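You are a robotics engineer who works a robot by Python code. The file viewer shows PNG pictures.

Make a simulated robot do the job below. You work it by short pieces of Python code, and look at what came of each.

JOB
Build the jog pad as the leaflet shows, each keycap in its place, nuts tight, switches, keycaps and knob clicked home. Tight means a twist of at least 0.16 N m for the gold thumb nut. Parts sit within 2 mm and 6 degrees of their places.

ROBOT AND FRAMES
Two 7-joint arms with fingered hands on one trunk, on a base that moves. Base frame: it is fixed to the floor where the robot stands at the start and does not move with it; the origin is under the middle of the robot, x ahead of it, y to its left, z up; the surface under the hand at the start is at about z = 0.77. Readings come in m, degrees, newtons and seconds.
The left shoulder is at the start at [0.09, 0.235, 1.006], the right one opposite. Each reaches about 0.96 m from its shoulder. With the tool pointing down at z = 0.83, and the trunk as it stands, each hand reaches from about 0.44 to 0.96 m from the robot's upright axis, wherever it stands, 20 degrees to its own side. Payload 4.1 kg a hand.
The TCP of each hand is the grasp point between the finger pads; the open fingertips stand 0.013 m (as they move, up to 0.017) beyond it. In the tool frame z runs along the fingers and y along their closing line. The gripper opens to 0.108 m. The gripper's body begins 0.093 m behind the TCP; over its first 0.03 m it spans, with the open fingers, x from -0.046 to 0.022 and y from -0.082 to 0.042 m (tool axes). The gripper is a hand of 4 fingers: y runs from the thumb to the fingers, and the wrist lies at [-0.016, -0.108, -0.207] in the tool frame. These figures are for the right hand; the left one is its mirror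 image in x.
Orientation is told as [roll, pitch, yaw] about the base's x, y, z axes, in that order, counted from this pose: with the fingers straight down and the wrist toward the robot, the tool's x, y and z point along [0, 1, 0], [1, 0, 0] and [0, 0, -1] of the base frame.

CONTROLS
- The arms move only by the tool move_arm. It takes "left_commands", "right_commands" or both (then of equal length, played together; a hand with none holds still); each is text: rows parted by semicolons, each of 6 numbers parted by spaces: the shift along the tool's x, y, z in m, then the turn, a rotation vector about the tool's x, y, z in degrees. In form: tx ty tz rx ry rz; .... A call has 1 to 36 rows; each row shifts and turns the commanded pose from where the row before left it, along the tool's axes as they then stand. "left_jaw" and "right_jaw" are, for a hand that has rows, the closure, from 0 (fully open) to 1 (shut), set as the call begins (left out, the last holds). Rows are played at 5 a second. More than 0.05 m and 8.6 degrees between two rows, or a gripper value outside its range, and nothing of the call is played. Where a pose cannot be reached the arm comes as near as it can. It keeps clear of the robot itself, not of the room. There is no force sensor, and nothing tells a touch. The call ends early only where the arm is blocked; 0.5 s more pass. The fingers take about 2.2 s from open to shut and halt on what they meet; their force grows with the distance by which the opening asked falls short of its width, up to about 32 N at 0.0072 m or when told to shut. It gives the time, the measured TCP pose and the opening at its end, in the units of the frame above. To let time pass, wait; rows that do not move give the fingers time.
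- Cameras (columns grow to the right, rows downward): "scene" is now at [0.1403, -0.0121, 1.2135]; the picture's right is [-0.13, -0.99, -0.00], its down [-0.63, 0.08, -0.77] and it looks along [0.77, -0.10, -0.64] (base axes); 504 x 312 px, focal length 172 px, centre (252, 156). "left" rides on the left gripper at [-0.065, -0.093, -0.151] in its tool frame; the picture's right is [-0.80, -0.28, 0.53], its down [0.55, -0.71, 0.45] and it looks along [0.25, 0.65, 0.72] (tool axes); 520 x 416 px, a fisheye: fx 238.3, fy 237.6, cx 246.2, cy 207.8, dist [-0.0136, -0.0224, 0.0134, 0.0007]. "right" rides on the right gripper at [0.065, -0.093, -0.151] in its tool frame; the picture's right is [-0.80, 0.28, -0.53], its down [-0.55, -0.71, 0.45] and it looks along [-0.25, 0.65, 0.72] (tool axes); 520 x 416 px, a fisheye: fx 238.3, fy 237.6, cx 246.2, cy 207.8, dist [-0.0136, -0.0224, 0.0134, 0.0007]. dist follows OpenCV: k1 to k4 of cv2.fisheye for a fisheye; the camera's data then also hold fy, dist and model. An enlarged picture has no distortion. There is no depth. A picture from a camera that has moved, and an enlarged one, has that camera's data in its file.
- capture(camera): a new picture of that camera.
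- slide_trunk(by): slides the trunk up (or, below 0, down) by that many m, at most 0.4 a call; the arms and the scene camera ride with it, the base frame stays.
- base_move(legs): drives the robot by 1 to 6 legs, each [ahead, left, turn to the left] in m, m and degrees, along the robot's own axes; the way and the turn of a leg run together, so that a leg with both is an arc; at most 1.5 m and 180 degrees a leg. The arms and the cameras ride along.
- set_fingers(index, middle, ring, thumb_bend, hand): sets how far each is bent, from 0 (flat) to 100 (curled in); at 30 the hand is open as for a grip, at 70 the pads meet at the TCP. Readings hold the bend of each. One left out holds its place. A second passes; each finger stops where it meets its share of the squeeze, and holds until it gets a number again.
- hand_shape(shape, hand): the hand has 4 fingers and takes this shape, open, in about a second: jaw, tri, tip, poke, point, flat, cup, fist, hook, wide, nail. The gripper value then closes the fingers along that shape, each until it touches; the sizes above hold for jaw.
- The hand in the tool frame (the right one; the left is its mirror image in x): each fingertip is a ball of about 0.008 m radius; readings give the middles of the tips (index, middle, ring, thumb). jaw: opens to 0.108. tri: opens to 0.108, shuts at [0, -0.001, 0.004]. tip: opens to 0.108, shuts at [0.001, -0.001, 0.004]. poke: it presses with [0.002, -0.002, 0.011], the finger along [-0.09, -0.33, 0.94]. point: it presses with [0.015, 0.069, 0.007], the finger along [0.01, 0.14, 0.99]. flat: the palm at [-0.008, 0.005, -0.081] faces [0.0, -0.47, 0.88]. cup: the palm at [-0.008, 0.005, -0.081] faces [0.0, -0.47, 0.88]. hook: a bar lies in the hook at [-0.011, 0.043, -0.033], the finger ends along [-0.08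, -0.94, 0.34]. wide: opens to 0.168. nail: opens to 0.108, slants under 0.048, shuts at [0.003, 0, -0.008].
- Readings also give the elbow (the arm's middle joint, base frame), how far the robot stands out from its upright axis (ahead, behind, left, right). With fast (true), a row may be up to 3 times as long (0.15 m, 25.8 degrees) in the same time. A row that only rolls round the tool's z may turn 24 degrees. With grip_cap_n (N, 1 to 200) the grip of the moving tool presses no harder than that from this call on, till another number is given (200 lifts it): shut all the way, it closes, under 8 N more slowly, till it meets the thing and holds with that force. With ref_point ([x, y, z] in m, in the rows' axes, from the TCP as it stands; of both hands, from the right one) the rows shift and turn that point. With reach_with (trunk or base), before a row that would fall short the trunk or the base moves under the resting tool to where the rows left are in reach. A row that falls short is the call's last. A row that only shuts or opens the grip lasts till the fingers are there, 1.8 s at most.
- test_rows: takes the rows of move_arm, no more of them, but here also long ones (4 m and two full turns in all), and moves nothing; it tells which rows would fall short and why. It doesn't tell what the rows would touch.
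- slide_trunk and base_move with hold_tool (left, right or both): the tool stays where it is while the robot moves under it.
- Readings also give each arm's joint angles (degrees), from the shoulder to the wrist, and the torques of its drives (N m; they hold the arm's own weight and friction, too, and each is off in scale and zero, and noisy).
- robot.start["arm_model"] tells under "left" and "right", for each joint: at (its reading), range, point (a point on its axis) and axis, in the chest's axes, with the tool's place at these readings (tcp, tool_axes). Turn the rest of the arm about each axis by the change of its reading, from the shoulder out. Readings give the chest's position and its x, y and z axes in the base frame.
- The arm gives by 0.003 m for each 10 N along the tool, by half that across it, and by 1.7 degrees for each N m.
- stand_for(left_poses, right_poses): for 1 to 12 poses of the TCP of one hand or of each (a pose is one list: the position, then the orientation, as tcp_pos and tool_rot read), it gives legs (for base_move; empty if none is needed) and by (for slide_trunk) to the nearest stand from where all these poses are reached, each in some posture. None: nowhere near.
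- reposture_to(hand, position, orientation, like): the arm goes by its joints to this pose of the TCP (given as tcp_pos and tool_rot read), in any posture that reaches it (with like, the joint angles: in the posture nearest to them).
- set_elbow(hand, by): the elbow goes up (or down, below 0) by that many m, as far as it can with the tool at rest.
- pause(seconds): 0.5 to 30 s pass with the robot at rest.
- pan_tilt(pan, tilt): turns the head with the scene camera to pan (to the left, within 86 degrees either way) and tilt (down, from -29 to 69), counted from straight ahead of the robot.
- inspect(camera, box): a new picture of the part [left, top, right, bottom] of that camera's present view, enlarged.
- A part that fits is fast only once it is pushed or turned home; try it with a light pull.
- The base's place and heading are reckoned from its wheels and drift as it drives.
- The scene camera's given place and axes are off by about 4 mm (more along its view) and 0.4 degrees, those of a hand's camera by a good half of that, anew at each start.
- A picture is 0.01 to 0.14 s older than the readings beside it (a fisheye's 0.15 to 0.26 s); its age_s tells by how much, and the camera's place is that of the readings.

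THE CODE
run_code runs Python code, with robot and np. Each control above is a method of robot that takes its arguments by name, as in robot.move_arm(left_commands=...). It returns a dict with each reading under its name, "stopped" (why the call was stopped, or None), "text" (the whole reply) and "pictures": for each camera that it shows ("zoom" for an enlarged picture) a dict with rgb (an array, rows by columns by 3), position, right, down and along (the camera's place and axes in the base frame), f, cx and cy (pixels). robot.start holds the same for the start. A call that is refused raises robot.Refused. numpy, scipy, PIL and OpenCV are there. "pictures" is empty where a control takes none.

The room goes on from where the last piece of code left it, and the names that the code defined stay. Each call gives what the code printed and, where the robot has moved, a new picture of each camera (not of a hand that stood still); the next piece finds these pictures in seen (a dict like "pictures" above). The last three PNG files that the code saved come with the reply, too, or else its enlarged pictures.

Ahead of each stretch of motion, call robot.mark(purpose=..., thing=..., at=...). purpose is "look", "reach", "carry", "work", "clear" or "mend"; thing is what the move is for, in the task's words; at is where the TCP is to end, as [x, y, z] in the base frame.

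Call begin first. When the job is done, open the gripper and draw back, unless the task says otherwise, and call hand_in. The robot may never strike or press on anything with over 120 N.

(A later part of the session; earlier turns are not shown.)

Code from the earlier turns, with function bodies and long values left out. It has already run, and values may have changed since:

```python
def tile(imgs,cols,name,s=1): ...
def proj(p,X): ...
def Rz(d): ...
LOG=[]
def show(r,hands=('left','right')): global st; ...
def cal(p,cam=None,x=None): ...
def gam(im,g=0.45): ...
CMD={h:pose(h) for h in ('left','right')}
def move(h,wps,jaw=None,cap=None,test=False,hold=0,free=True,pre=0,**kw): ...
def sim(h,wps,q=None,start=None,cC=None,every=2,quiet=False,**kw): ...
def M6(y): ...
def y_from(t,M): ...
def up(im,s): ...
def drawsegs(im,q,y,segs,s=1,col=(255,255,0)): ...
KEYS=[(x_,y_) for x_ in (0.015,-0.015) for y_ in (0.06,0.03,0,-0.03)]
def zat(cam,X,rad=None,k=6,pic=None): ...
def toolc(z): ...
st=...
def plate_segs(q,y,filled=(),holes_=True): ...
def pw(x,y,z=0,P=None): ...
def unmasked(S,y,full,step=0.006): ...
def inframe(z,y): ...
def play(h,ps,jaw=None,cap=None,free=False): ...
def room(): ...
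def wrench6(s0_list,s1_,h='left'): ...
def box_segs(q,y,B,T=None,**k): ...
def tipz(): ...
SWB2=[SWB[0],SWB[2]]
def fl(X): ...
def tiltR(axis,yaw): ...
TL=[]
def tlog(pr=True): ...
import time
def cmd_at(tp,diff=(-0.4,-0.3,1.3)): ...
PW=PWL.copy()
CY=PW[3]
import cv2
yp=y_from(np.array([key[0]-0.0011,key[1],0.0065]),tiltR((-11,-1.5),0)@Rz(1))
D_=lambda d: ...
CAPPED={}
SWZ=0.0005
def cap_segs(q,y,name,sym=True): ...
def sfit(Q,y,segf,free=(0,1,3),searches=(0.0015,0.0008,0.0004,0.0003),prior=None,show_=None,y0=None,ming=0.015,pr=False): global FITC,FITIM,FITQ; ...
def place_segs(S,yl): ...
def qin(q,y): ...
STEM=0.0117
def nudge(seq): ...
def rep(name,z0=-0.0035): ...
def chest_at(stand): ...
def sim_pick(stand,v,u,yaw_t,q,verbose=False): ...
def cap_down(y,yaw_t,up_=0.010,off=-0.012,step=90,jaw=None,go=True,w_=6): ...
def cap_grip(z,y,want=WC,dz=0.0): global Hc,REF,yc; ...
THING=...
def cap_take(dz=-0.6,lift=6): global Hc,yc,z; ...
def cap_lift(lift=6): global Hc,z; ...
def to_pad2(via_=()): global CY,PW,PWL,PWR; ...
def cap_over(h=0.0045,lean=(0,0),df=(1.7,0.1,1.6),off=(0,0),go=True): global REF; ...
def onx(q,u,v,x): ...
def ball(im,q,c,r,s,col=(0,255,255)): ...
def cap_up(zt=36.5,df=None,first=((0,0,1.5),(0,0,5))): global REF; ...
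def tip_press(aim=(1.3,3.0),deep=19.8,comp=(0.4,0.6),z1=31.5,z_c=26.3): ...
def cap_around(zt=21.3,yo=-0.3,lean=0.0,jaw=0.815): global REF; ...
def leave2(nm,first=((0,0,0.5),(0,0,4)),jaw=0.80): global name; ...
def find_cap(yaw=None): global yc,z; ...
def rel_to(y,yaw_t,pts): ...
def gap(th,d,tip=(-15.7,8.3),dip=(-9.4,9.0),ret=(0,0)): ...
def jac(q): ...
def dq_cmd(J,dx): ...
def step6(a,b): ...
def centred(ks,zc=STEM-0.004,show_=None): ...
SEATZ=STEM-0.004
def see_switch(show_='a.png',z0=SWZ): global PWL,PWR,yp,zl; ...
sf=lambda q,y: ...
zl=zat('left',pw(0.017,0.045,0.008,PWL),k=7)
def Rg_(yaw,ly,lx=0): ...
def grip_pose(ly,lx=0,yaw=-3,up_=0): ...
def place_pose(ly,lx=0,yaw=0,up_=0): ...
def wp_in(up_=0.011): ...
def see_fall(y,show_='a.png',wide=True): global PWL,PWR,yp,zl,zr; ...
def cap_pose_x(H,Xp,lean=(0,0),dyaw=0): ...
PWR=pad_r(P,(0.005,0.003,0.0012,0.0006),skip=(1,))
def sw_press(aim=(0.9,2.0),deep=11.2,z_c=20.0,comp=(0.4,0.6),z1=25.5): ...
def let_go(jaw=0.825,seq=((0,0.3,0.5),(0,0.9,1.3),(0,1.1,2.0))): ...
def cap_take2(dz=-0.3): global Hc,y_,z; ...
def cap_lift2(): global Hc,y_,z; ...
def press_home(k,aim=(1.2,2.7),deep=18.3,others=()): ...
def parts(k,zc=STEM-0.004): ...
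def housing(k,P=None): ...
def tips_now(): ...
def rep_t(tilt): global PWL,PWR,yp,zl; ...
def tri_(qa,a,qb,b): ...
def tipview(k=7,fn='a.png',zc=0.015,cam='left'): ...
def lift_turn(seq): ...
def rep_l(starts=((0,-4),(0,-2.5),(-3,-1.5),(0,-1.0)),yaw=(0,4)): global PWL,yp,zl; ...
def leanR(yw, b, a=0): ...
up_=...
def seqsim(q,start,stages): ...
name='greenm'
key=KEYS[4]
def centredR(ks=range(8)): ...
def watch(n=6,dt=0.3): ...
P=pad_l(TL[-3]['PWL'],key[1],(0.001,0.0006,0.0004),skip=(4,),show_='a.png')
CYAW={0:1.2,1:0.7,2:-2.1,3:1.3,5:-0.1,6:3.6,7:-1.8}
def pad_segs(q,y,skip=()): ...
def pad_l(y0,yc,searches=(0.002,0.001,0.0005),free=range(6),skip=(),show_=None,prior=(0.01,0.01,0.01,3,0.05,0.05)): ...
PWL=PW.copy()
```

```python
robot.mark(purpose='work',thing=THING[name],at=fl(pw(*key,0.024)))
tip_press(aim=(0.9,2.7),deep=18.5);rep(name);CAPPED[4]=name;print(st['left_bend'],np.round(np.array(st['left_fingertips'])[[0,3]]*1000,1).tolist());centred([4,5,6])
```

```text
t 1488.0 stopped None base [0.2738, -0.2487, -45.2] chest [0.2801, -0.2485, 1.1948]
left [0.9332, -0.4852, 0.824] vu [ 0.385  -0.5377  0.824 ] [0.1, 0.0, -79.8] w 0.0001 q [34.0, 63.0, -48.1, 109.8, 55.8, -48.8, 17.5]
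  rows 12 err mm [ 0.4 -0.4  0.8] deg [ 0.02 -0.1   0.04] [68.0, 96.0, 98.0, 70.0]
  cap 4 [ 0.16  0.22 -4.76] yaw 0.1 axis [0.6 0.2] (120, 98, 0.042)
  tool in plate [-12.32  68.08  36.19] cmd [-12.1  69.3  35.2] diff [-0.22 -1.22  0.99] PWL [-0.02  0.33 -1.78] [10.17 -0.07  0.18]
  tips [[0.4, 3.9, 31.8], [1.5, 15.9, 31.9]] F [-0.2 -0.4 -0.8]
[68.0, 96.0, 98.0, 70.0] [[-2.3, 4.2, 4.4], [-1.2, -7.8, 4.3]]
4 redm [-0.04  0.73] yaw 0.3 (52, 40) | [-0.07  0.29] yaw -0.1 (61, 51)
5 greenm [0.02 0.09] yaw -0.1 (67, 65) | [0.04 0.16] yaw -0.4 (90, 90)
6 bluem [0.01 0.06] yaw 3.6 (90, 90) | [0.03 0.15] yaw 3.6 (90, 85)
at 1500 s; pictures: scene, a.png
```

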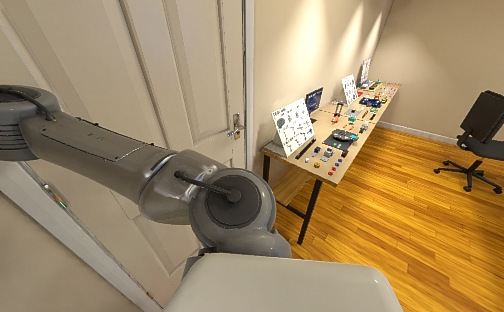

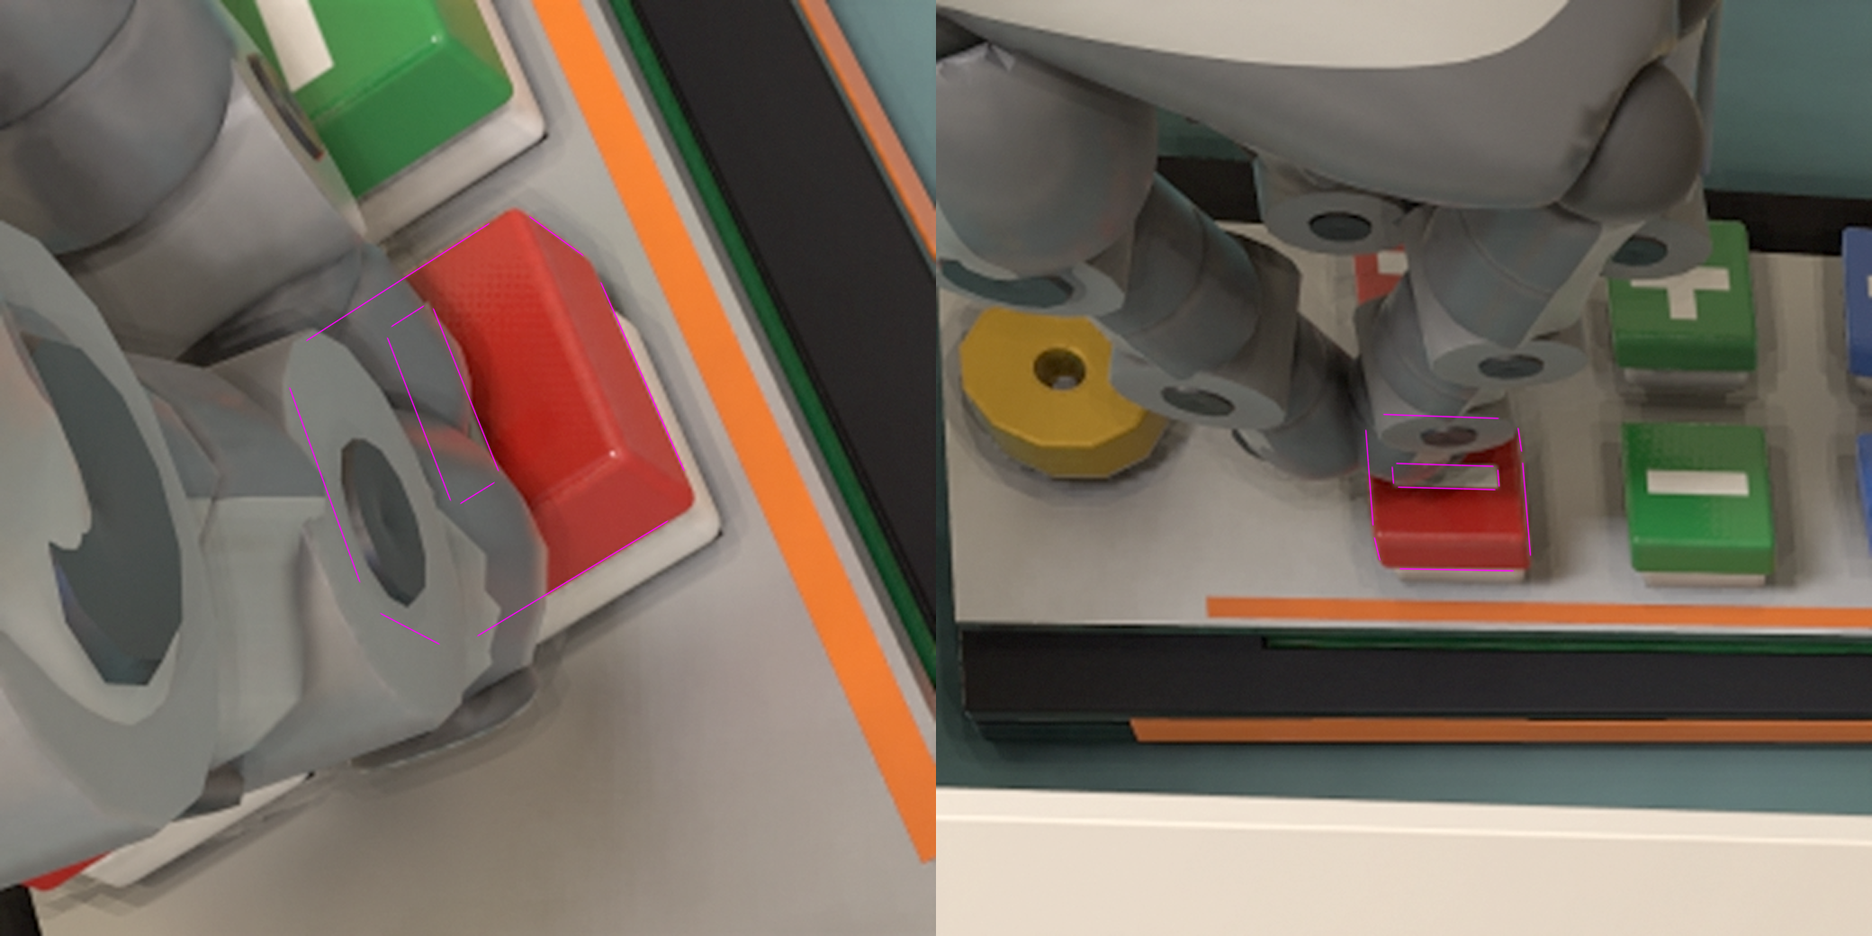

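```python
CYAW[4]=0.0;rep(name,-0.004);centred([4,5,6],show_='b.png')
```

```text
cap 4 [-0.09  0.19 -4.09] yaw 0.2 axis [0.3 0.2] (122, 106, 0.024)
  tool in plate [-12.31  67.28  35.81] cmd [-12.1  69.3  35.2] diff [-0.21 -2.02  0.61] PWL [-0.17  1.   -1.22] [10.12  0.07  0.  ]
  tips [[0.4, 3.1, 31.4], [1.5, 15.1, 31.5]] F [-0.2 -0.4 -0.8]
4 redm [-0.1   0.25] yaw 0.2 (51, 42) | [-0.1   0.21] yaw 0.2 (66, 58)
5 greenm [0.03 0.09] yaw -0.1 (68, 68) | [0.   0.05] yaw -0.4 (90, 86)
6 bluem [0.01 0.06] yaw 3.6 (90, 90) | [-0.04  0.04] yaw 3.6 (90, 85)
at 1500 s; pictures: a.png, b.png
```

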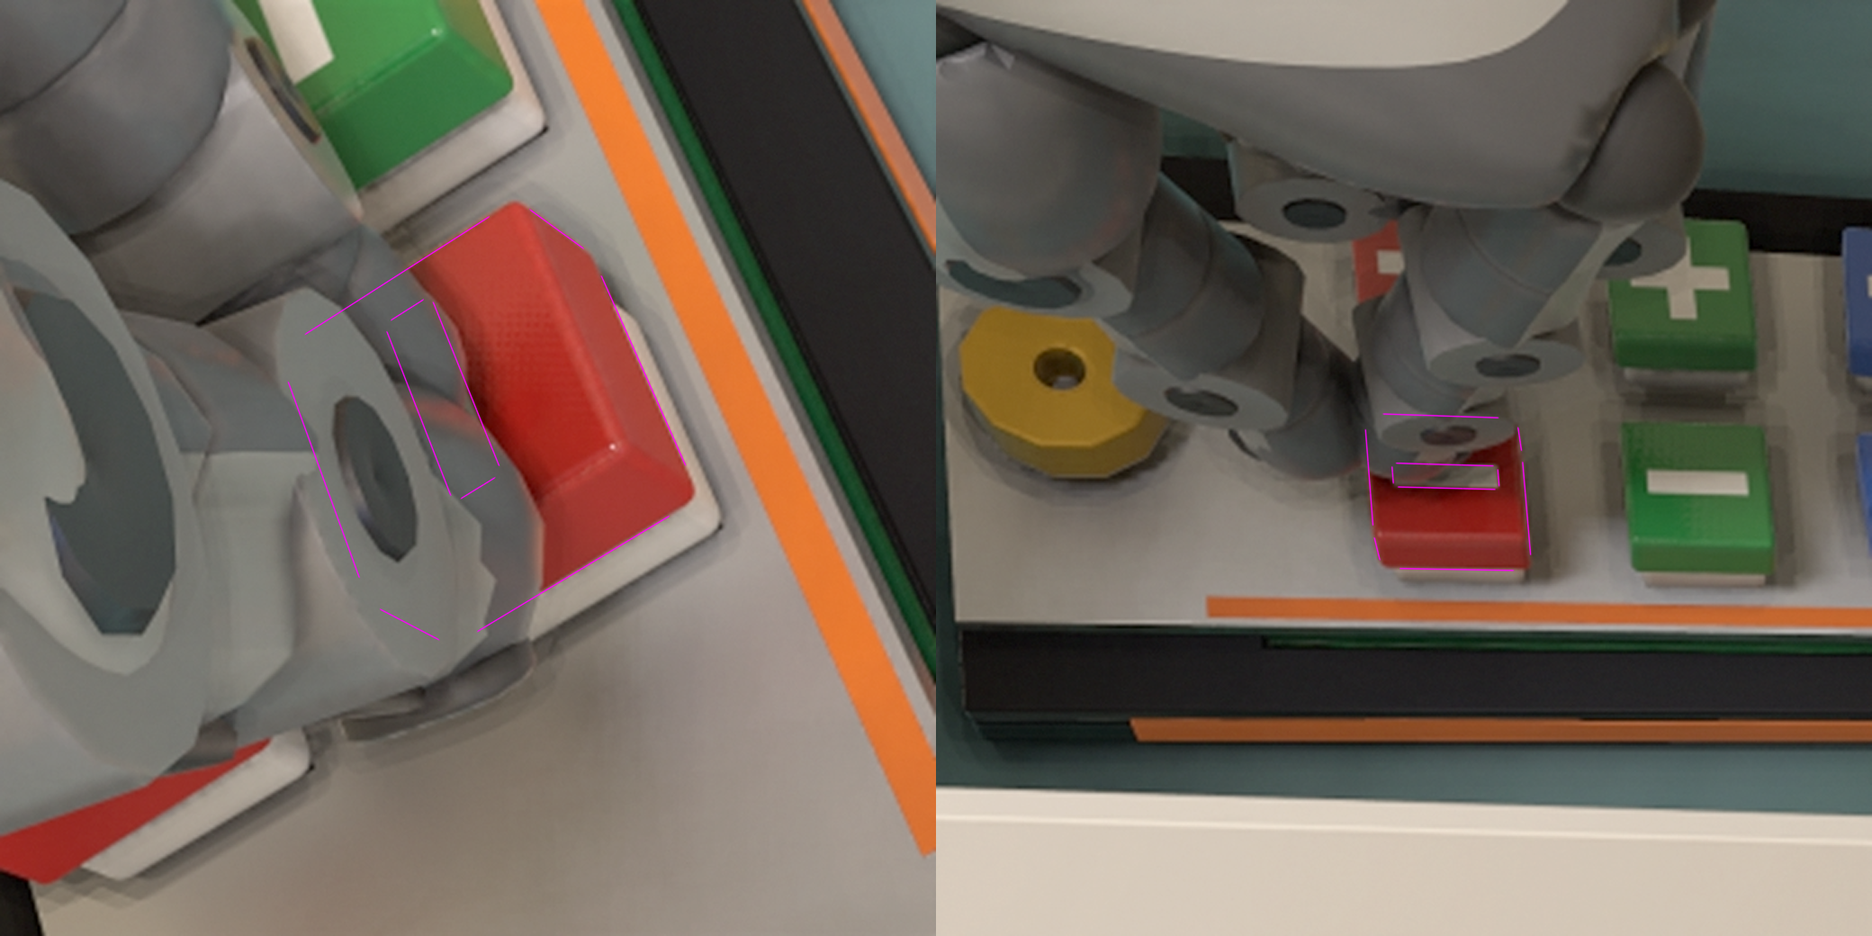

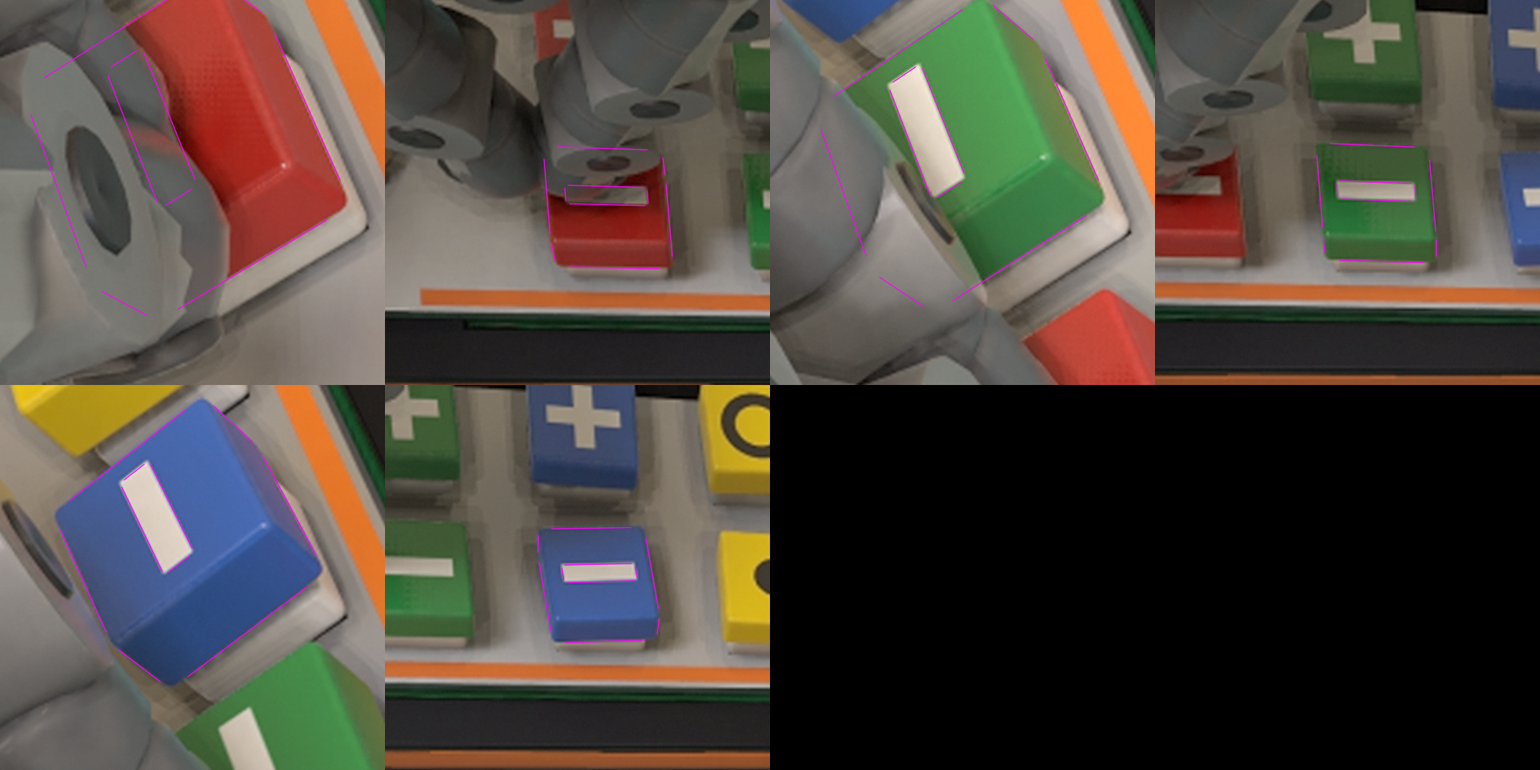

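```python
CAPPED.pop(4,None);Mm=Rz(CY);K=np.r_[key,0]*1000;p0,R0=CMD['left'];TIPO=np.array([[0,19.6,4.0],[1.3,-20.8,2.4]])
for yw,ly,lx in ((-138.4,6,-9),(-143,9,-10),(-143,11,-11),(-146,12,-11.5)):
    Rd=Rg_(yw,ly,lx);Rp=Mm.T@Rd;t=TIPO@Rp.T;tp=np.r_[np.array([-1.2,2.6])-t[:,:2].mean(0),16.3-t[1,2]];print(yw,ly,lx,'tool',np.round(tp,1),'tips',np.round(t+tp,1).tolist())
    pg=cmd_at(K+tp,(-0.8,-2.2,1.5));sim('left',[(np.r_[pg[:2],p0[2]],Rd),(pg,Rd)],v=0.01,w=6,blend=0.004,quiet=True)
```

```text
-138.4 6 -9 tool [-2.6  3.  17.4] tips [[-16.5, -10.5, 12.6], [14.1, 15.7, 16.3]]
rows 13 worst (0.027, 'back', 1, 9) end [ 44  62 -54 100  91 -51 -51] 
-143 9 -10 tool [-2.6  3.2 17.4] tips [[-17.5, -9.2, 12.7], [15.1, 14.4, 16.3]]
rows 13 worst (0.026, 'back', 1, 9) end [ 44  63 -54 100  93 -51 -57] 
-143 11 -11 tool [-2.6  3.3 17.5] tips [[-17.5, -9.3, 12.9], [15.1, 14.5, 16.3]]
rows 14 worst (0.029, 'back', 1, 10) end [ 43  64 -55 102  92 -49 -57] 
-146 12 -11.5 tool [-2.7  3.4 17.3] tips [[-18.0, -8.4, 12.5], [15.6, 13.6, 16.3]]
rows 14 worst (0.028, 'back', 1, 10) end [ 44  64 -55 101  93 -49 -61]
at 1500 s; pictures: none, as the robot has not moved
```

```python
Rd=Rg_(-143,10,-10.5);t=TIPO@(Mm.T@Rd).T;TPD=np.r_[np.array([-1.2,2.6])-t[:,:2].mean(0),16.3-t[1,2]];pg=cmd_at(K+TPD+[0,0,10.5],(-0.8,-2.2,1.0))
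robot.mark(purpose='mend',thing=THING[name],at=fl(pg-up_*0.0105))
move('left',[(np.r_[pg[:2],p0[2]],Rd),(pg,Rd)],v=0.004,w=6.5,blend=0.002,free=False,jaw=0.765,cap=5);time.sleep(0.8);REF=[LOG[-1]];rep_l(starts=((0,-4),),yaw=(0,));print(room(),np.round(TPD,1))
```

```text
t 1502.8 stopped None base [0.2738, -0.2487, -45.2] chest [0.2802, -0.2487, 1.1948]
left [0.9287, -0.49, 0.8144] vu [ 0.3799 -0.5419  0.8144] [14.1, 2.2, -132.3] w 0.0223 q [43.1, 63.9, -53.1, 101.8, 92.0, -50.4, -57.1]
  rows 13 err mm [-0.1 -0.6 -0.6] deg [-0.13  0.01  0.25] [60.0, 93.0, 95.0, 62.0]
  cap 4 [ 0.01 -0.34 -6.  ] yaw 0.5 axis [-0.2  2.9] (86, 78, 0.028)
  tool in plate [-17.36  64.81  27.8 ] cmd [-16.82  65.48  26.98] diff [-0.54 -0.68  0.82] PWL [ 0.41 -1.48 -1.12] [10.24 -0.01 -0.01]
  tips [[-17.6, -8.4, 22.7], [15.3, 15.7, 24.9]] in cap [[-17.6, -8.8, 16.6], [15.5, 14.9, 19.9]] F [0. 0. 0.]
(0.027, 'back') [-2.6  3.3 17.5]
at 1503 s; pictures: scene, left, a.png
```

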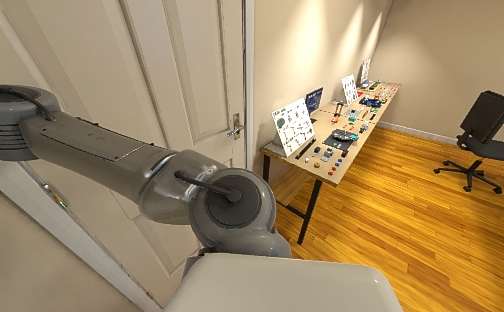

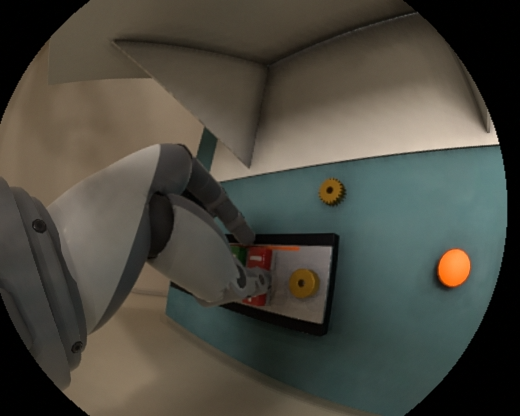

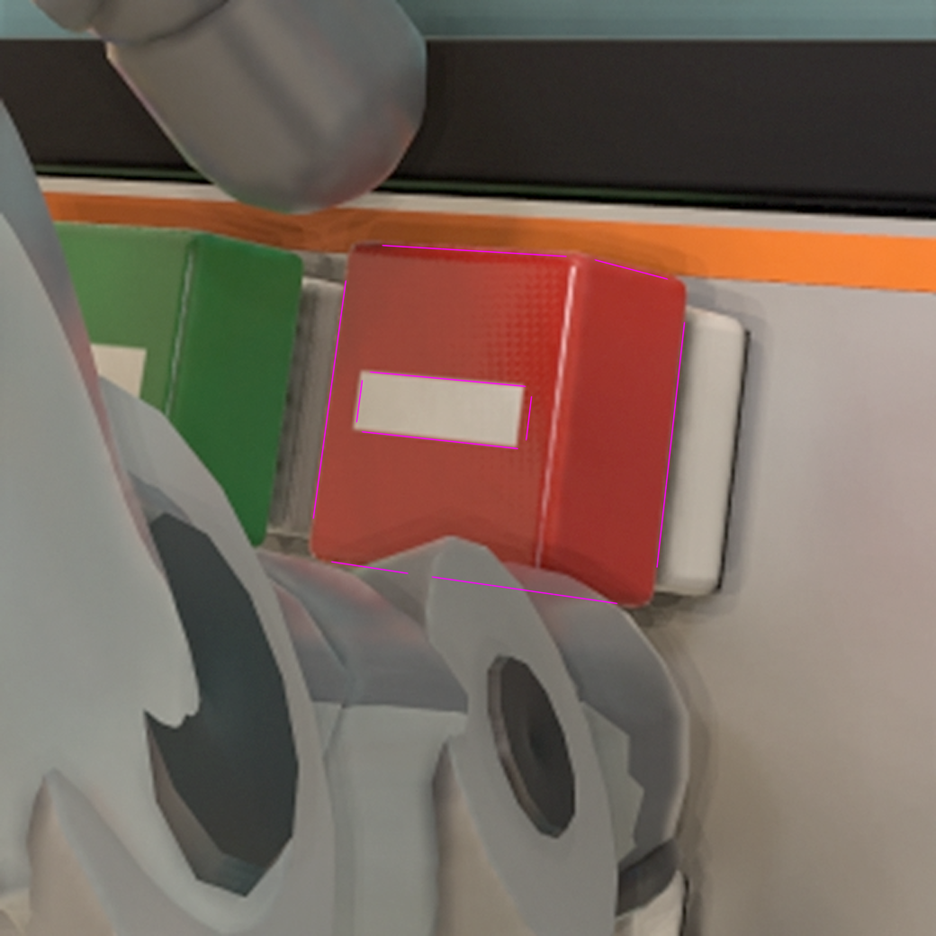

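```python
CAPPED[4]='redm'
for d in ((0,0,0),(0,1.5,0),(0,1,-1.5),(0,2.5,-1)):
    P=PWL.copy();P[:3]+=Mm@np.array(d)/1000;P[4:]=0
    P=pad_l(P,0.06,(0.0015,0.001,0.0006,0.0004),show_='a.png');pt,Rt_=toolc(zl)
    print(np.round(Mm.T@(P[:3]-PW[:3])*1000,2),np.round(P[3:],2),FITQ,np.round(M6(P).T@(pt-P[:3])*1000,2))
CAPPED.pop(4)
```

```text
[ 0.4  -1.44 -1.09] [10.24 -0.   -0.01] (226, 201, 0.019) [-17.36  64.77  27.76]
[ 0.45 -0.13 -1.06] [10.27  0.01 -0.01] (243, 221, 0.013) [-17.39  63.47  27.73]
[ 0.45 -0.13 -1.06] [10.26  0.01 -0.01] (245, 227, 0.016) [-17.39  63.47  27.73]
[ 0.41 -0.15 -1.1 ] [10.25  0.03 -0.01] (240, 216, 0.027) [-17.38  63.48  27.76]
at 1503 s; pictures: a.png
```

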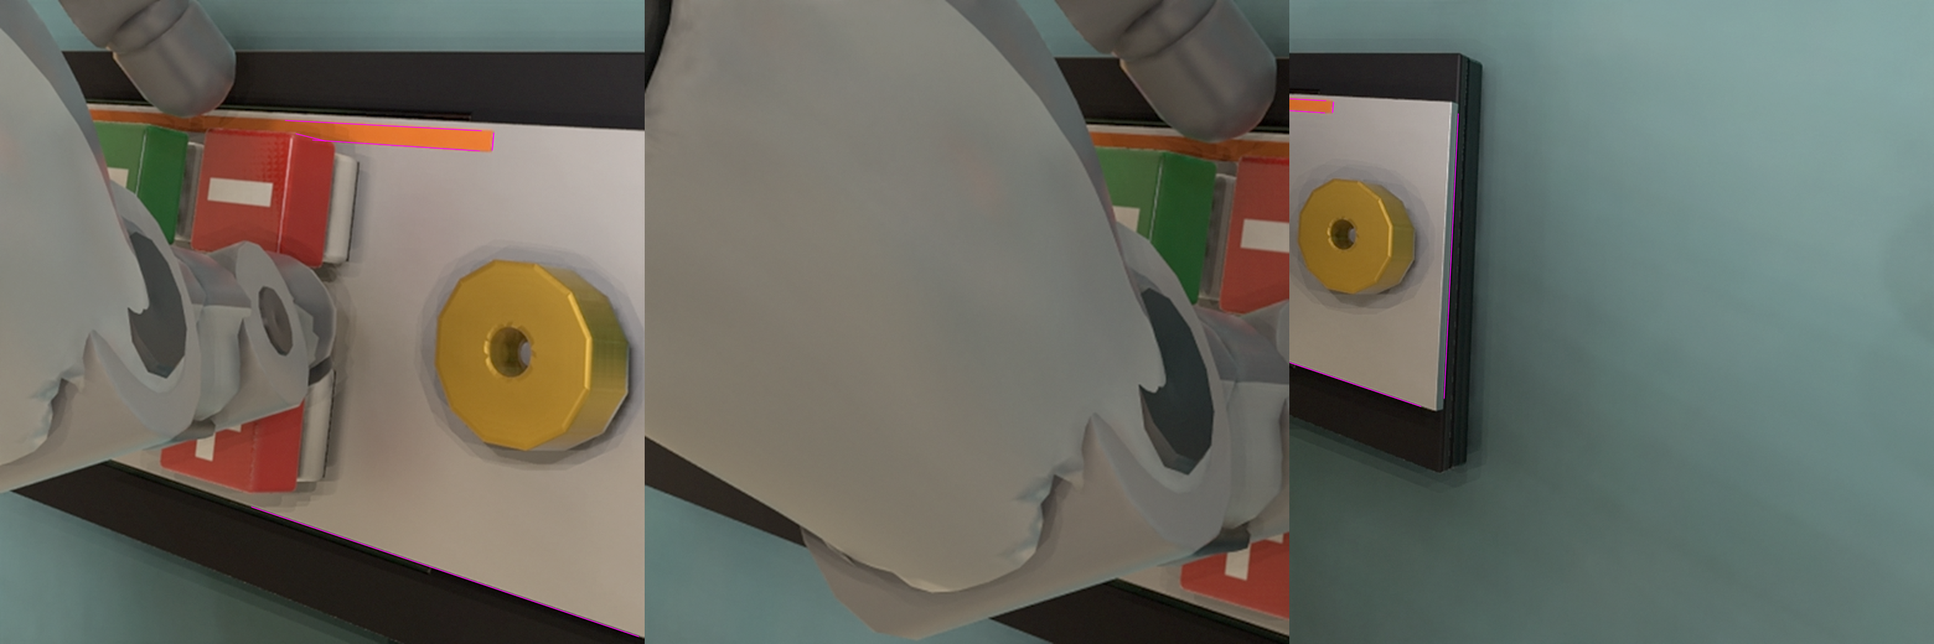

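```python
def plate_best(k,ds=((0,0,0),(0,1.3,0),(0,-1.3,0))):
    global PWL
    best=None
    for d in ds:
        P=PWL.copy();P[:3]+=Rz(CY)@np.array(d)/1000;P[4:]=0;P=pad_l(P,key[1],(0.003,0.0012,0.0006,0.0004),skip=(k,))
        if best is None or FITQ[1]>best[0]: best=(FITQ[1],P)
    PWL=best[1]
def rep_l(starts=((0,-4),(0,-2.5),(-3,-1.5),(0,-1.0)),yaw=(0,4)):
    global PWL,zl,yp
    k=KEYS.index(key);plate_best(k)
    zl=zat('left',pw(*key,0.012,PWL),k=9);Q=[inframe(zl,PWL)];sf=lambda q,y:cap_segs(q,y,name);best=None
    for tl,dz in starts:
      for yw in yaw:
        y=y_from(np.array([*key,STEM+dz/1000]),tiltR((0,tl),0)@Rz(yw));y=sfit(Q,y,sf,free=range(6),prior=[.0005,.0005,.003,8,8,8],searches=(0.0012,0.0008,0.0005,0.0003))
        sc=FITQ[1]-200*FITQ[2]
        if best is None or sc>best[0]: best=(sc,y)
    y=sfit(Q,best[1],sf,free=range(6),prior=[.001,.001,.002,5,6,6],searches=(0.0003,),show_='a.png');yp=y
    print('  cap',k,np.round((y[:3]-[*key,STEM])*1000,2),'yaw %.1f'%y[3],'axis',np.round(np.degrees(M6(y)[:2,2]),1),FITQ);tlog();t=tipz()
    print('  tips',np.round(tips_now(),1).tolist(),'in cap',np.round((t-y[:3]*1000)@M6(y),1).tolist(),'F',np.round(wrench6(REF,st)[0][:3],1))
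PWL=P.copy();rep_l(starts=((0,-4),),yaw=(0,))
nudge([(0,0,-2),(0,0,-5.5),(0,0,-8.5),(0,0,-9.8)]);time.sleep(0.6);rep_l(starts=((0,-4),),yaw=(0,3));print(np.round(np.array(st['left_fingertips'])[[0,3]]*1000,1).tolist())
```

```text
cap 4 [ 0.   -0.62 -6.27] yaw 0.5 axis [-0.2  3.3] (86, 78, 0.023)
  tool in plate [-17.36  64.78  27.76] cmd [-16.82  65.48  26.98] diff [-0.54 -0.71  0.79] PWL [ 0.4  -1.44 -1.09] [10.24 -0.   -0.01]
  tips [[-17.6, -8.4, 22.6], [15.3, 15.7, 24.9]] in cap [[-17.6, -8.6, 16.8], [15.5, 15.0, 20.3]] F [0. 0. 0.]
t 1503.8 stopped None base [0.2738, -0.2487, -45.2] chest [0.2802, -0.2487, 1.1948]
left [0.9281, -0.49, 0.8034] vu [ 0.3793 -0.5418  0.8034] [14.1, 2.2, -132.3] w 0.0223 q [42.5, 63.2, -53.3, 101.0, 91.6, -49.8, -57.8]
  rows 4 err mm [-0.7 -0.6 -1.8] deg [-0.13  0.01  0.25] [60.0, 93.0, 95.0, 62.0]
  cap 4 [ 0.12  1.78 -3.98] yaw 0.4 axis [-0.3 -0.2] (87, 83, 0.025)
  tool in plate [-17.12  65.34  18.38] cmd [-16.82  65.48  17.18] diff [-0.3  -0.14  1.2 ] PWL [ 0.9  -1.16 -2.24] [10.12  0.    0.  ]
  tips [[-17.3, -7.9, 13.2], [15.5, 16.3, 15.5]] in cap [[-17.5, -9.5, 5.6], [15.5, 14.4, 7.6]] F [-0.3  0.1 -0.9]
[[0.1, 20.3, 4.5], [1.1, -20.5, 4.1]]
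at 1504 s; pictures: scene, left, a.png
```

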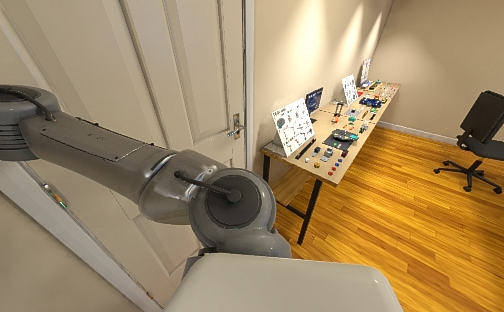

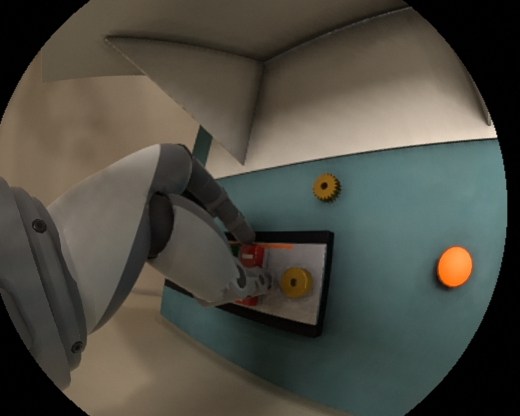

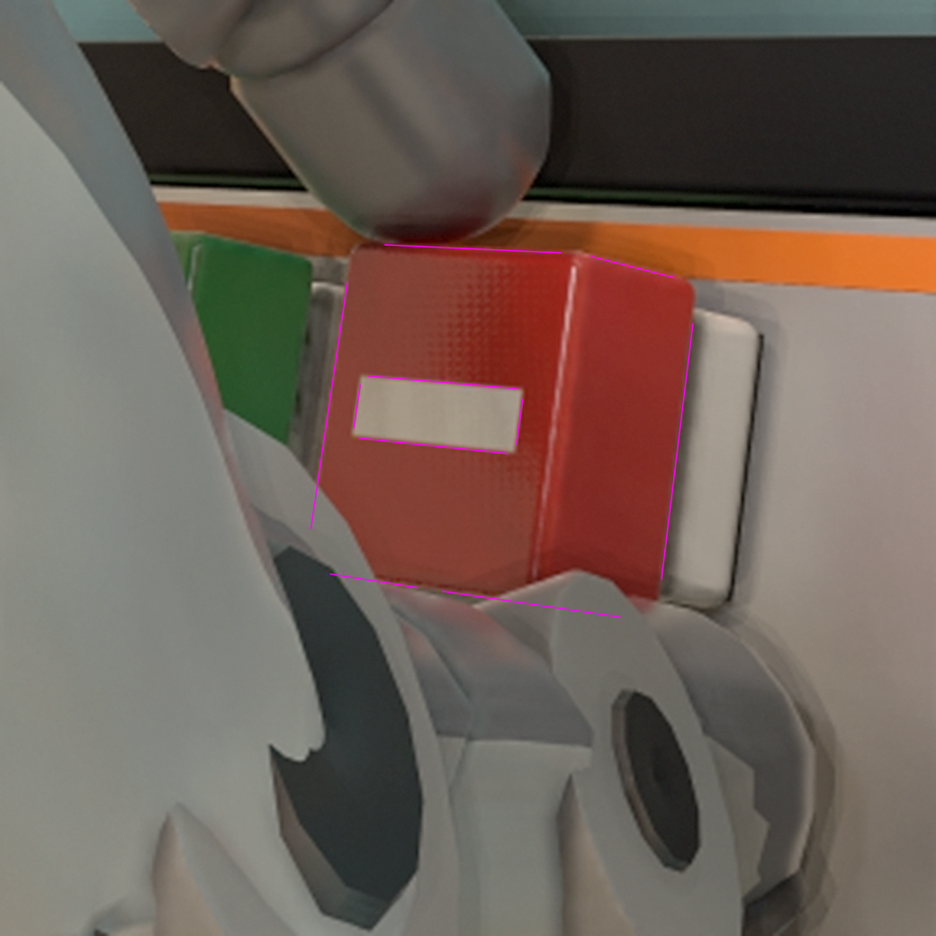

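```python
def plate_best(k,ds=((0,0,0),(0,1.4,0),(0,-1.4,0),(0,0.7,1.2),(0,0.7,-1.2),(1.2,0,0),(-1.2,0,0))):
    global PWL
    best=None
    for d in ds:
        P=PWL.copy();P[:3]+=Rz(CY)@np.array(d)/1000;P[4:]=0;P=pad_l(P,key[1],(0.0012,0.001,0.0006,0.0004),skip=(k,))
        if best is None or FITQ[1]>best[0]: best=(FITQ[1],P)
    PWL=best[1]
rep_l(starts=((0,-4),),yaw=(0,))
p0,R0=CMD['left'];play('left',[(p0,R0)]*4,jaw=1.0,cap=3);time.sleep(0.4);rep_l(starts=((0,-4),),yaw=(0,4));print(np.round(np.array(st['left_fingertips'])[[0,3]]*1000,1).tolist())
```

```text
cap 4 [ 0.11  0.35 -4.06] yaw 0.4 axis [-0.6 -0.3] (86, 83, 0.026)
  tool in plate [-17.18  63.89  18.26] cmd [-16.82  65.48  17.18] diff [-0.36 -1.59  1.09] PWL [ 0.87  0.28 -2.18] [10.1   0.21 -0.01]
  tips [[-17.4, -9.3, 13.1], [15.4, 14.8, 15.4]] in cap [[-17.5, -9.5, 5.7], [15.5, 14.4, 7.5]] F [-0.3  0.1 -0.9]
t 1505.2 stopped None base [0.2738, -0.2487, -45.2] chest [0.2802, -0.2485, 1.1948]
left [0.9281, -0.4898, 0.8037] vu [ 0.3793 -0.5416  0.8037] [14.1, 2.2, -132.3] w 0.0144 q [42.5, 63.2, -53.3, 101.0, 91.6, -49.8, -57.7]
  rows 4 err mm [-0.7 -0.4 -1.5] deg [-0.13  0.01  0.25] [62.0, 96.0, 98.0, 66.0]
  cap 4 [ 0.12 -0.02 -4.08] yaw 4.6 axis [-1.2 -3.7] (69, 67, 0.023)
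  tool in plate [-17.24  64.12  17.21] cmd [-16.82  65.48  17.18] diff [-0.42 -1.36  0.03] PWL [ 1.16  0.28 -0.81] [10.15  0.03  0.  ]
  tips [[-15.8, -5.7, 12.0], [11.6, 13.9, 13.7]] in cap [[-16.2, -4.1, 5.1], [12.7, 13.3, 4.9]] F [-0.4  0.7 -0.8]
[[-1.6, 16.9, 4.3], [-0.3, -16.8, 4.2]]
at 1505 s; pictures: scene, left, a.png
```

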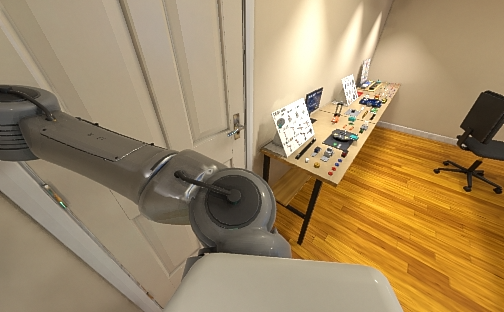

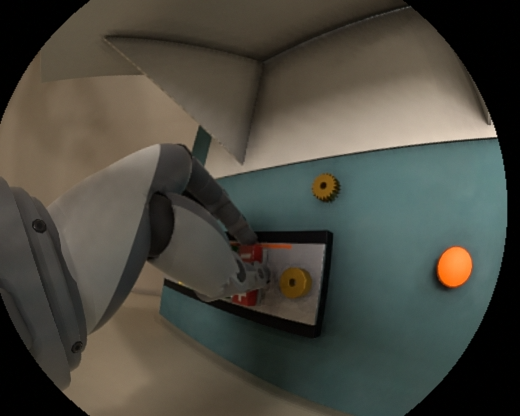

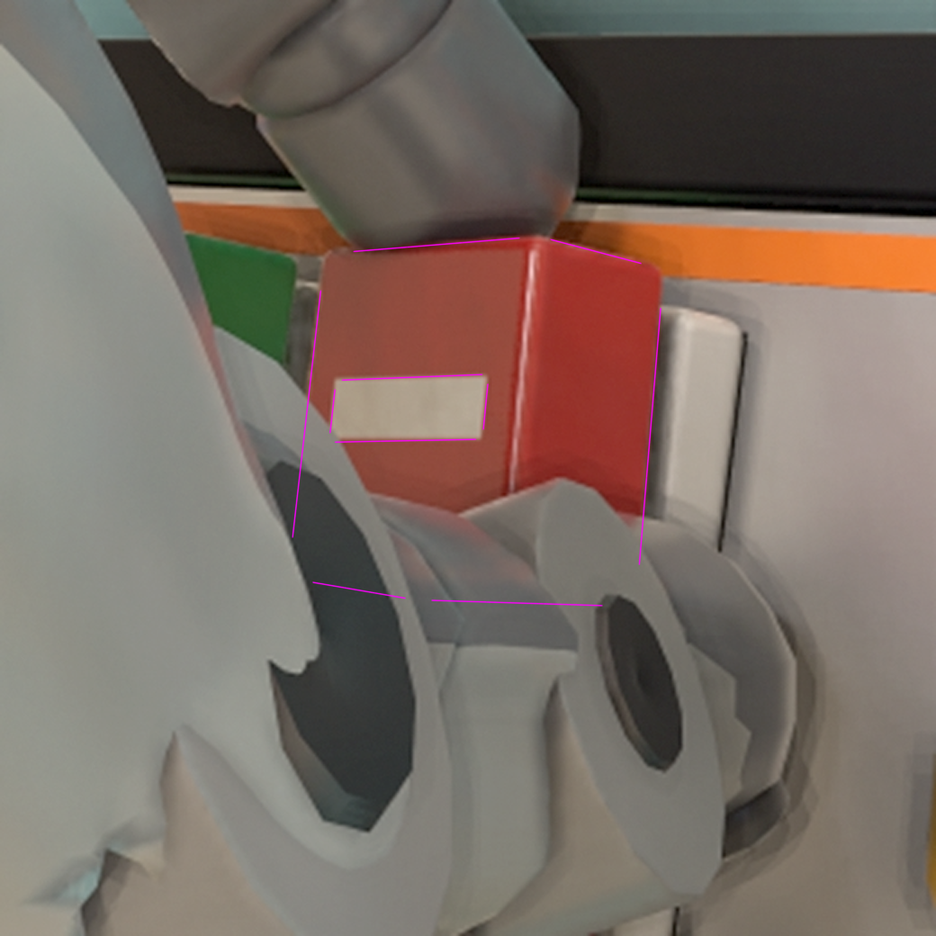

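```python
lift_turn([((0,0,0.6),-1.3),((0,0,1.5),-2.8),((0,0,2.4),-4.0),((0,0,2.9),-4.5)]);time.sleep(0.4);rep_l(starts=((-4,-1.5),(-4,-2.5),(0,-1.5)),yaw=(0,4));print(np.round(np.array(st['left_fingertips'])[[0,3]]*1000,1).tolist(),room())
```

```text
t 1506.3 stopped None base [0.2738, -0.2487, -45.2] chest [0.2803, -0.2485, 1.1948]
left [0.9297, -0.4895, 0.807] vu [ 0.381  -0.5415  0.807 ] [14.0, 1.9, -136.8] w 0.0144 q [43.2, 62.8, -52.5, 99.2, 95.7, -52.8, -64.3]
  rows 4 err mm [ 0.6 -0.4 -1.1] deg [-0.26  0.3   0.26] [63.0, 97.0, 98.0, 66.0]
  cap 4 [-0.16 -0.31 -1.93] yaw 1.5 axis [-1.1 -2.7] (68, 67, 0.021)
  tool in plate [-17.37  64.23  19.64] cmd [-16.49  65.66  20.08] diff [-0.88 -1.42 -0.44] PWL [0.36 0.24 1.16] [ 9.88  0.01 -0.  ]
  tips [[-16.6, -4.6, 14.4], [12.2, 13.0, 16.1]] in cap [[-16.4, -3.6, 5.2], [12.8, 13.3, 5.4]] F [-0.2  1.7 -2.4]
[[-1.6, 16.9, 4.3], [-0.3, -16.8, 4.2]] (0.018, 'back')
at 1506 s; pictures: scene, left, a.png
```

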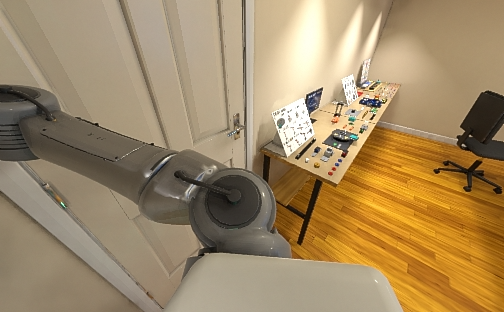

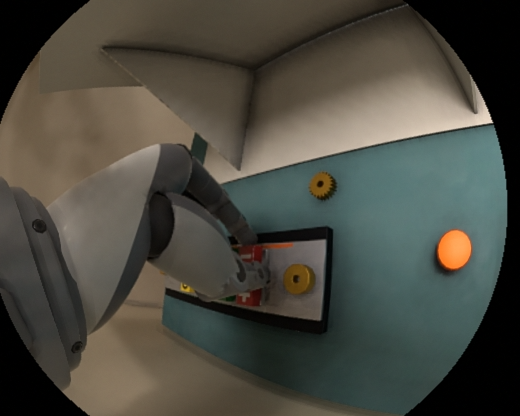

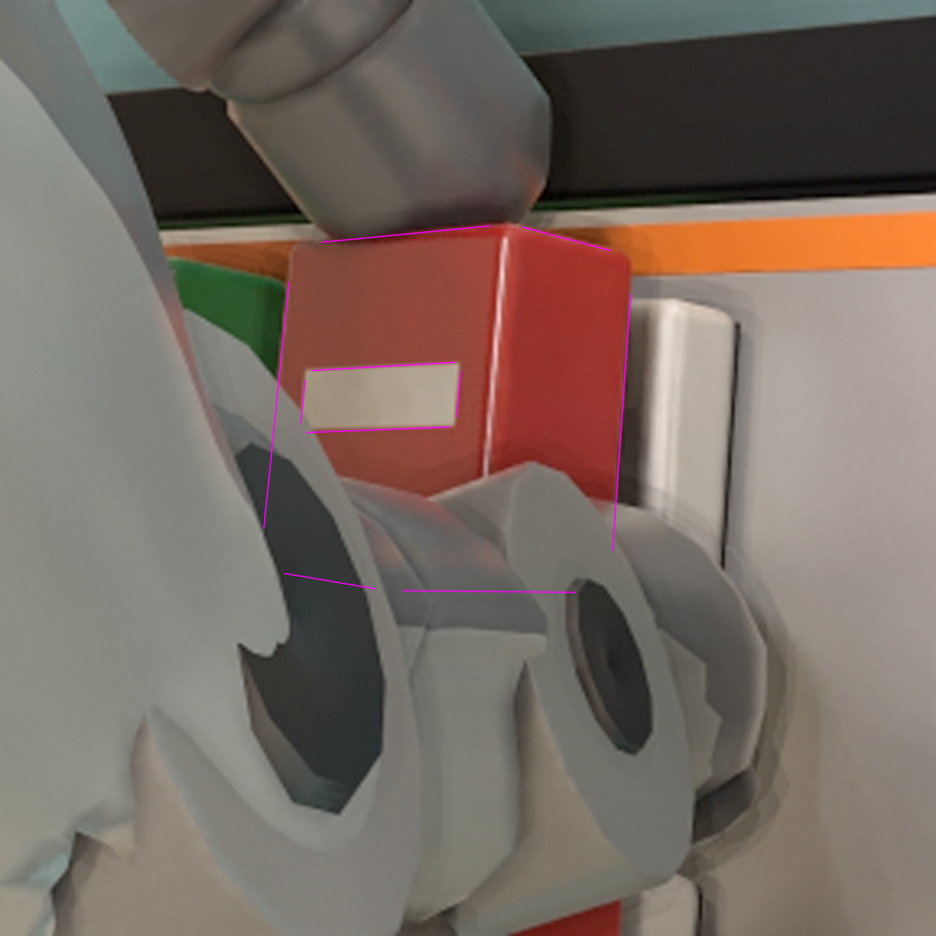

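```python
lift_turn([((0.1,0,0.5),-0.4),((0.2,0,0.8),-0.7)])
p0,R0=CMD['left'];play('left',[(p0,R0)]*3,jaw=0.765,cap=5);time.sleep(0.4);rep_l(starts=((-4,-1.5),(0,-2.6),(0,-4)),yaw=(0,3));print(np.round(np.array(st['left_fingertips'])[[0,3]]*1000,1).tolist(),room())
```

```text
t 1507.0 stopped None base [0.2738, -0.2487, -45.2] chest [0.2801, -0.2486, 1.1948]
left [0.9291, -0.4896, 0.8087] vu [ 0.3803 -0.5415  0.8087] [14.0, 2.1, -137.8] w 0.0143 q [43.5, 62.6, -52.4, 98.8, 96.4, -53.5, -65.3]
  rows 2 err mm [-0.2 -0.5 -0.2] deg [-0.12  0.16 -0.04] [63.0, 97.0, 98.0, 66.0]
t 1508.9 stopped None base [0.2738, -0.2487, -45.2] chest [0.2794, -0.2486, 1.1948]
left [0.9278, -0.489, 0.8085] vu [ 0.3791 -0.5407  0.8085] [13.9, 2.1, -137.7] w 0.0236 q [43.5, 62.6, -52.4, 99.0, 96.3, -53.5, -65.1]
  rows 3 err mm [-1.5  0.1 -0.4] deg [-0.05  0.23  0.06] [60.0, 97.0, 98.0, 62.0]
  cap 4 [-2.06  0.01 -1.63] yaw -0.2 axis [  4.4 -32.6] (80, 68, 0.021)
  tool in plate [-18.39  64.28  20.92] cmd [-16.23  65.68  20.88] diff [-2.16 -1.41  0.05] PWL [ 0.1  -0.24 -0.14] [10.21  0.   -0.01]
  tips [[-21.2, -6.6, 15.3], [14.7, 14.1, 17.8]] in cap [[-19.5, -3.6, 6.6], [15.9, 16.9, -0.4]] F [ 0.8 -1.2 -0.5]
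[[-1.5, 21.1, 4.6], [0.4, -20.4, 4.1]] (0.019, 'back')
at 1509 s; pictures: scene, left, a.png
```

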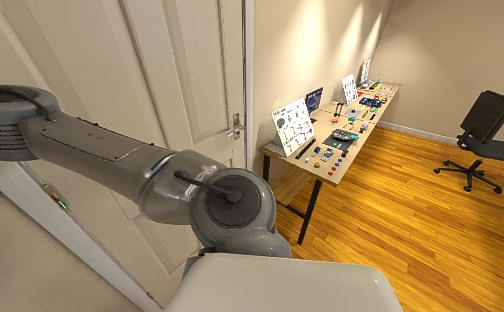

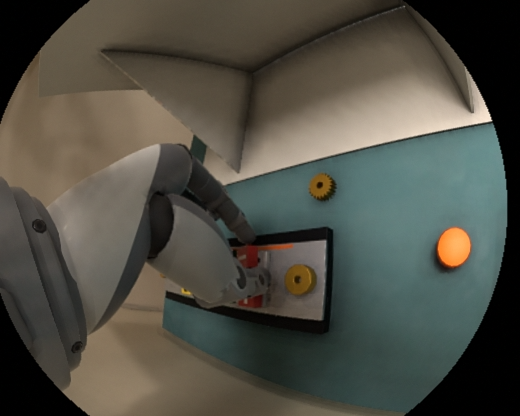

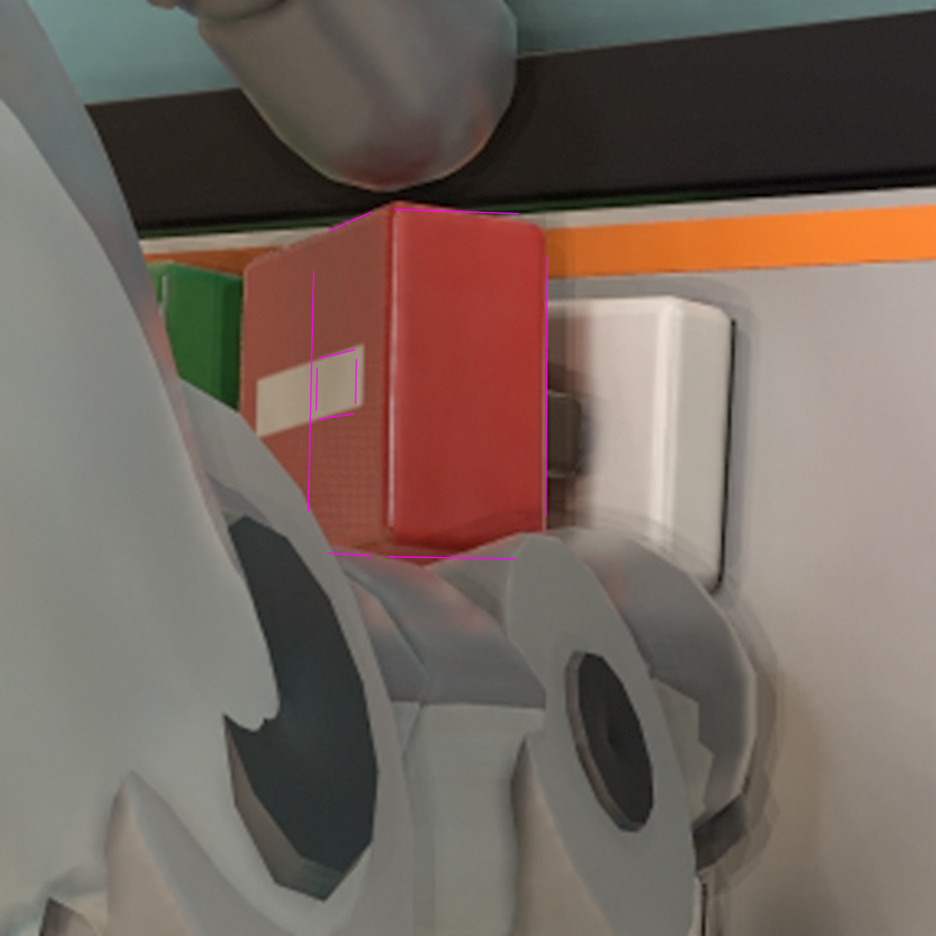

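```python
zl=zat('left',pw(key[0],key[1]-0.004,0.012,PWL),k=8);zr=zat('right',pw(key[0],key[1]-0.004,0.012,PWR),k=12);ql=inframe(zl,PWL);sf=lambda q,y:cap_segs(q,y,name);res=[]
for tl in (-12,-18,-25):
  for dy in (-2,-4,-6):
    for dz in (-2,0,1.5):
        y=y_from(np.array([key[0]-0.001,key[1]+dy/1000,STEM+dz/1000]),tiltR((0,tl),0));y=sfit([ql],y,sf,free=range(6),prior=[.003,.003,.002,10,10,10],searches=(0.002,0.0012,0.0008,0.0005,0.0003));res.append((FITQ[1],FITQ[2],y))
res.sort(key=lambda r:-r[0]+100*r[1])
for n,m,y in res[:6]: print(n,m,np.round((y[:3]-[*key,STEM])*1000,2),'yaw %.1f'%y[3],np.round(np.degrees(np.arcsin(M6(y)[:2,2])),1))
y=res[0][2];ims=[]
for z_,q in ((zl,ql),(zr,inframe(zr,PWR))):
    im=up(gam(z_['rgb'],0.7),2);drawsegs(im,q,y,sf(q,y),2,(255,0,255));ims.append(im)
tile(ims,2,'a.png',0.9)
```

```text
58 0.068 [-2.17 -7.64 -5.87] yaw 7.3 [  4.3 -14.2]
58 0.069 [-2.18 -7.64 -5.87] yaw 7.3 [  4.4 -14.3]
58 0.072 [-2.18 -7.72 -5.95] yaw 7.4 [  4.3 -14. ]
57 0.068 [-2.19 -7.7  -5.92] yaw 7.4 [  4.4 -14.2]
57 0.07 [-2.18 -7.68 -5.91] yaw 7.4 [  4.3 -14.1]
57 0.071 [-2.18 -7.67 -5.9 ] yaw 7.3 [  4.3 -14.2]
at 1509 s; pictures: a.png
```

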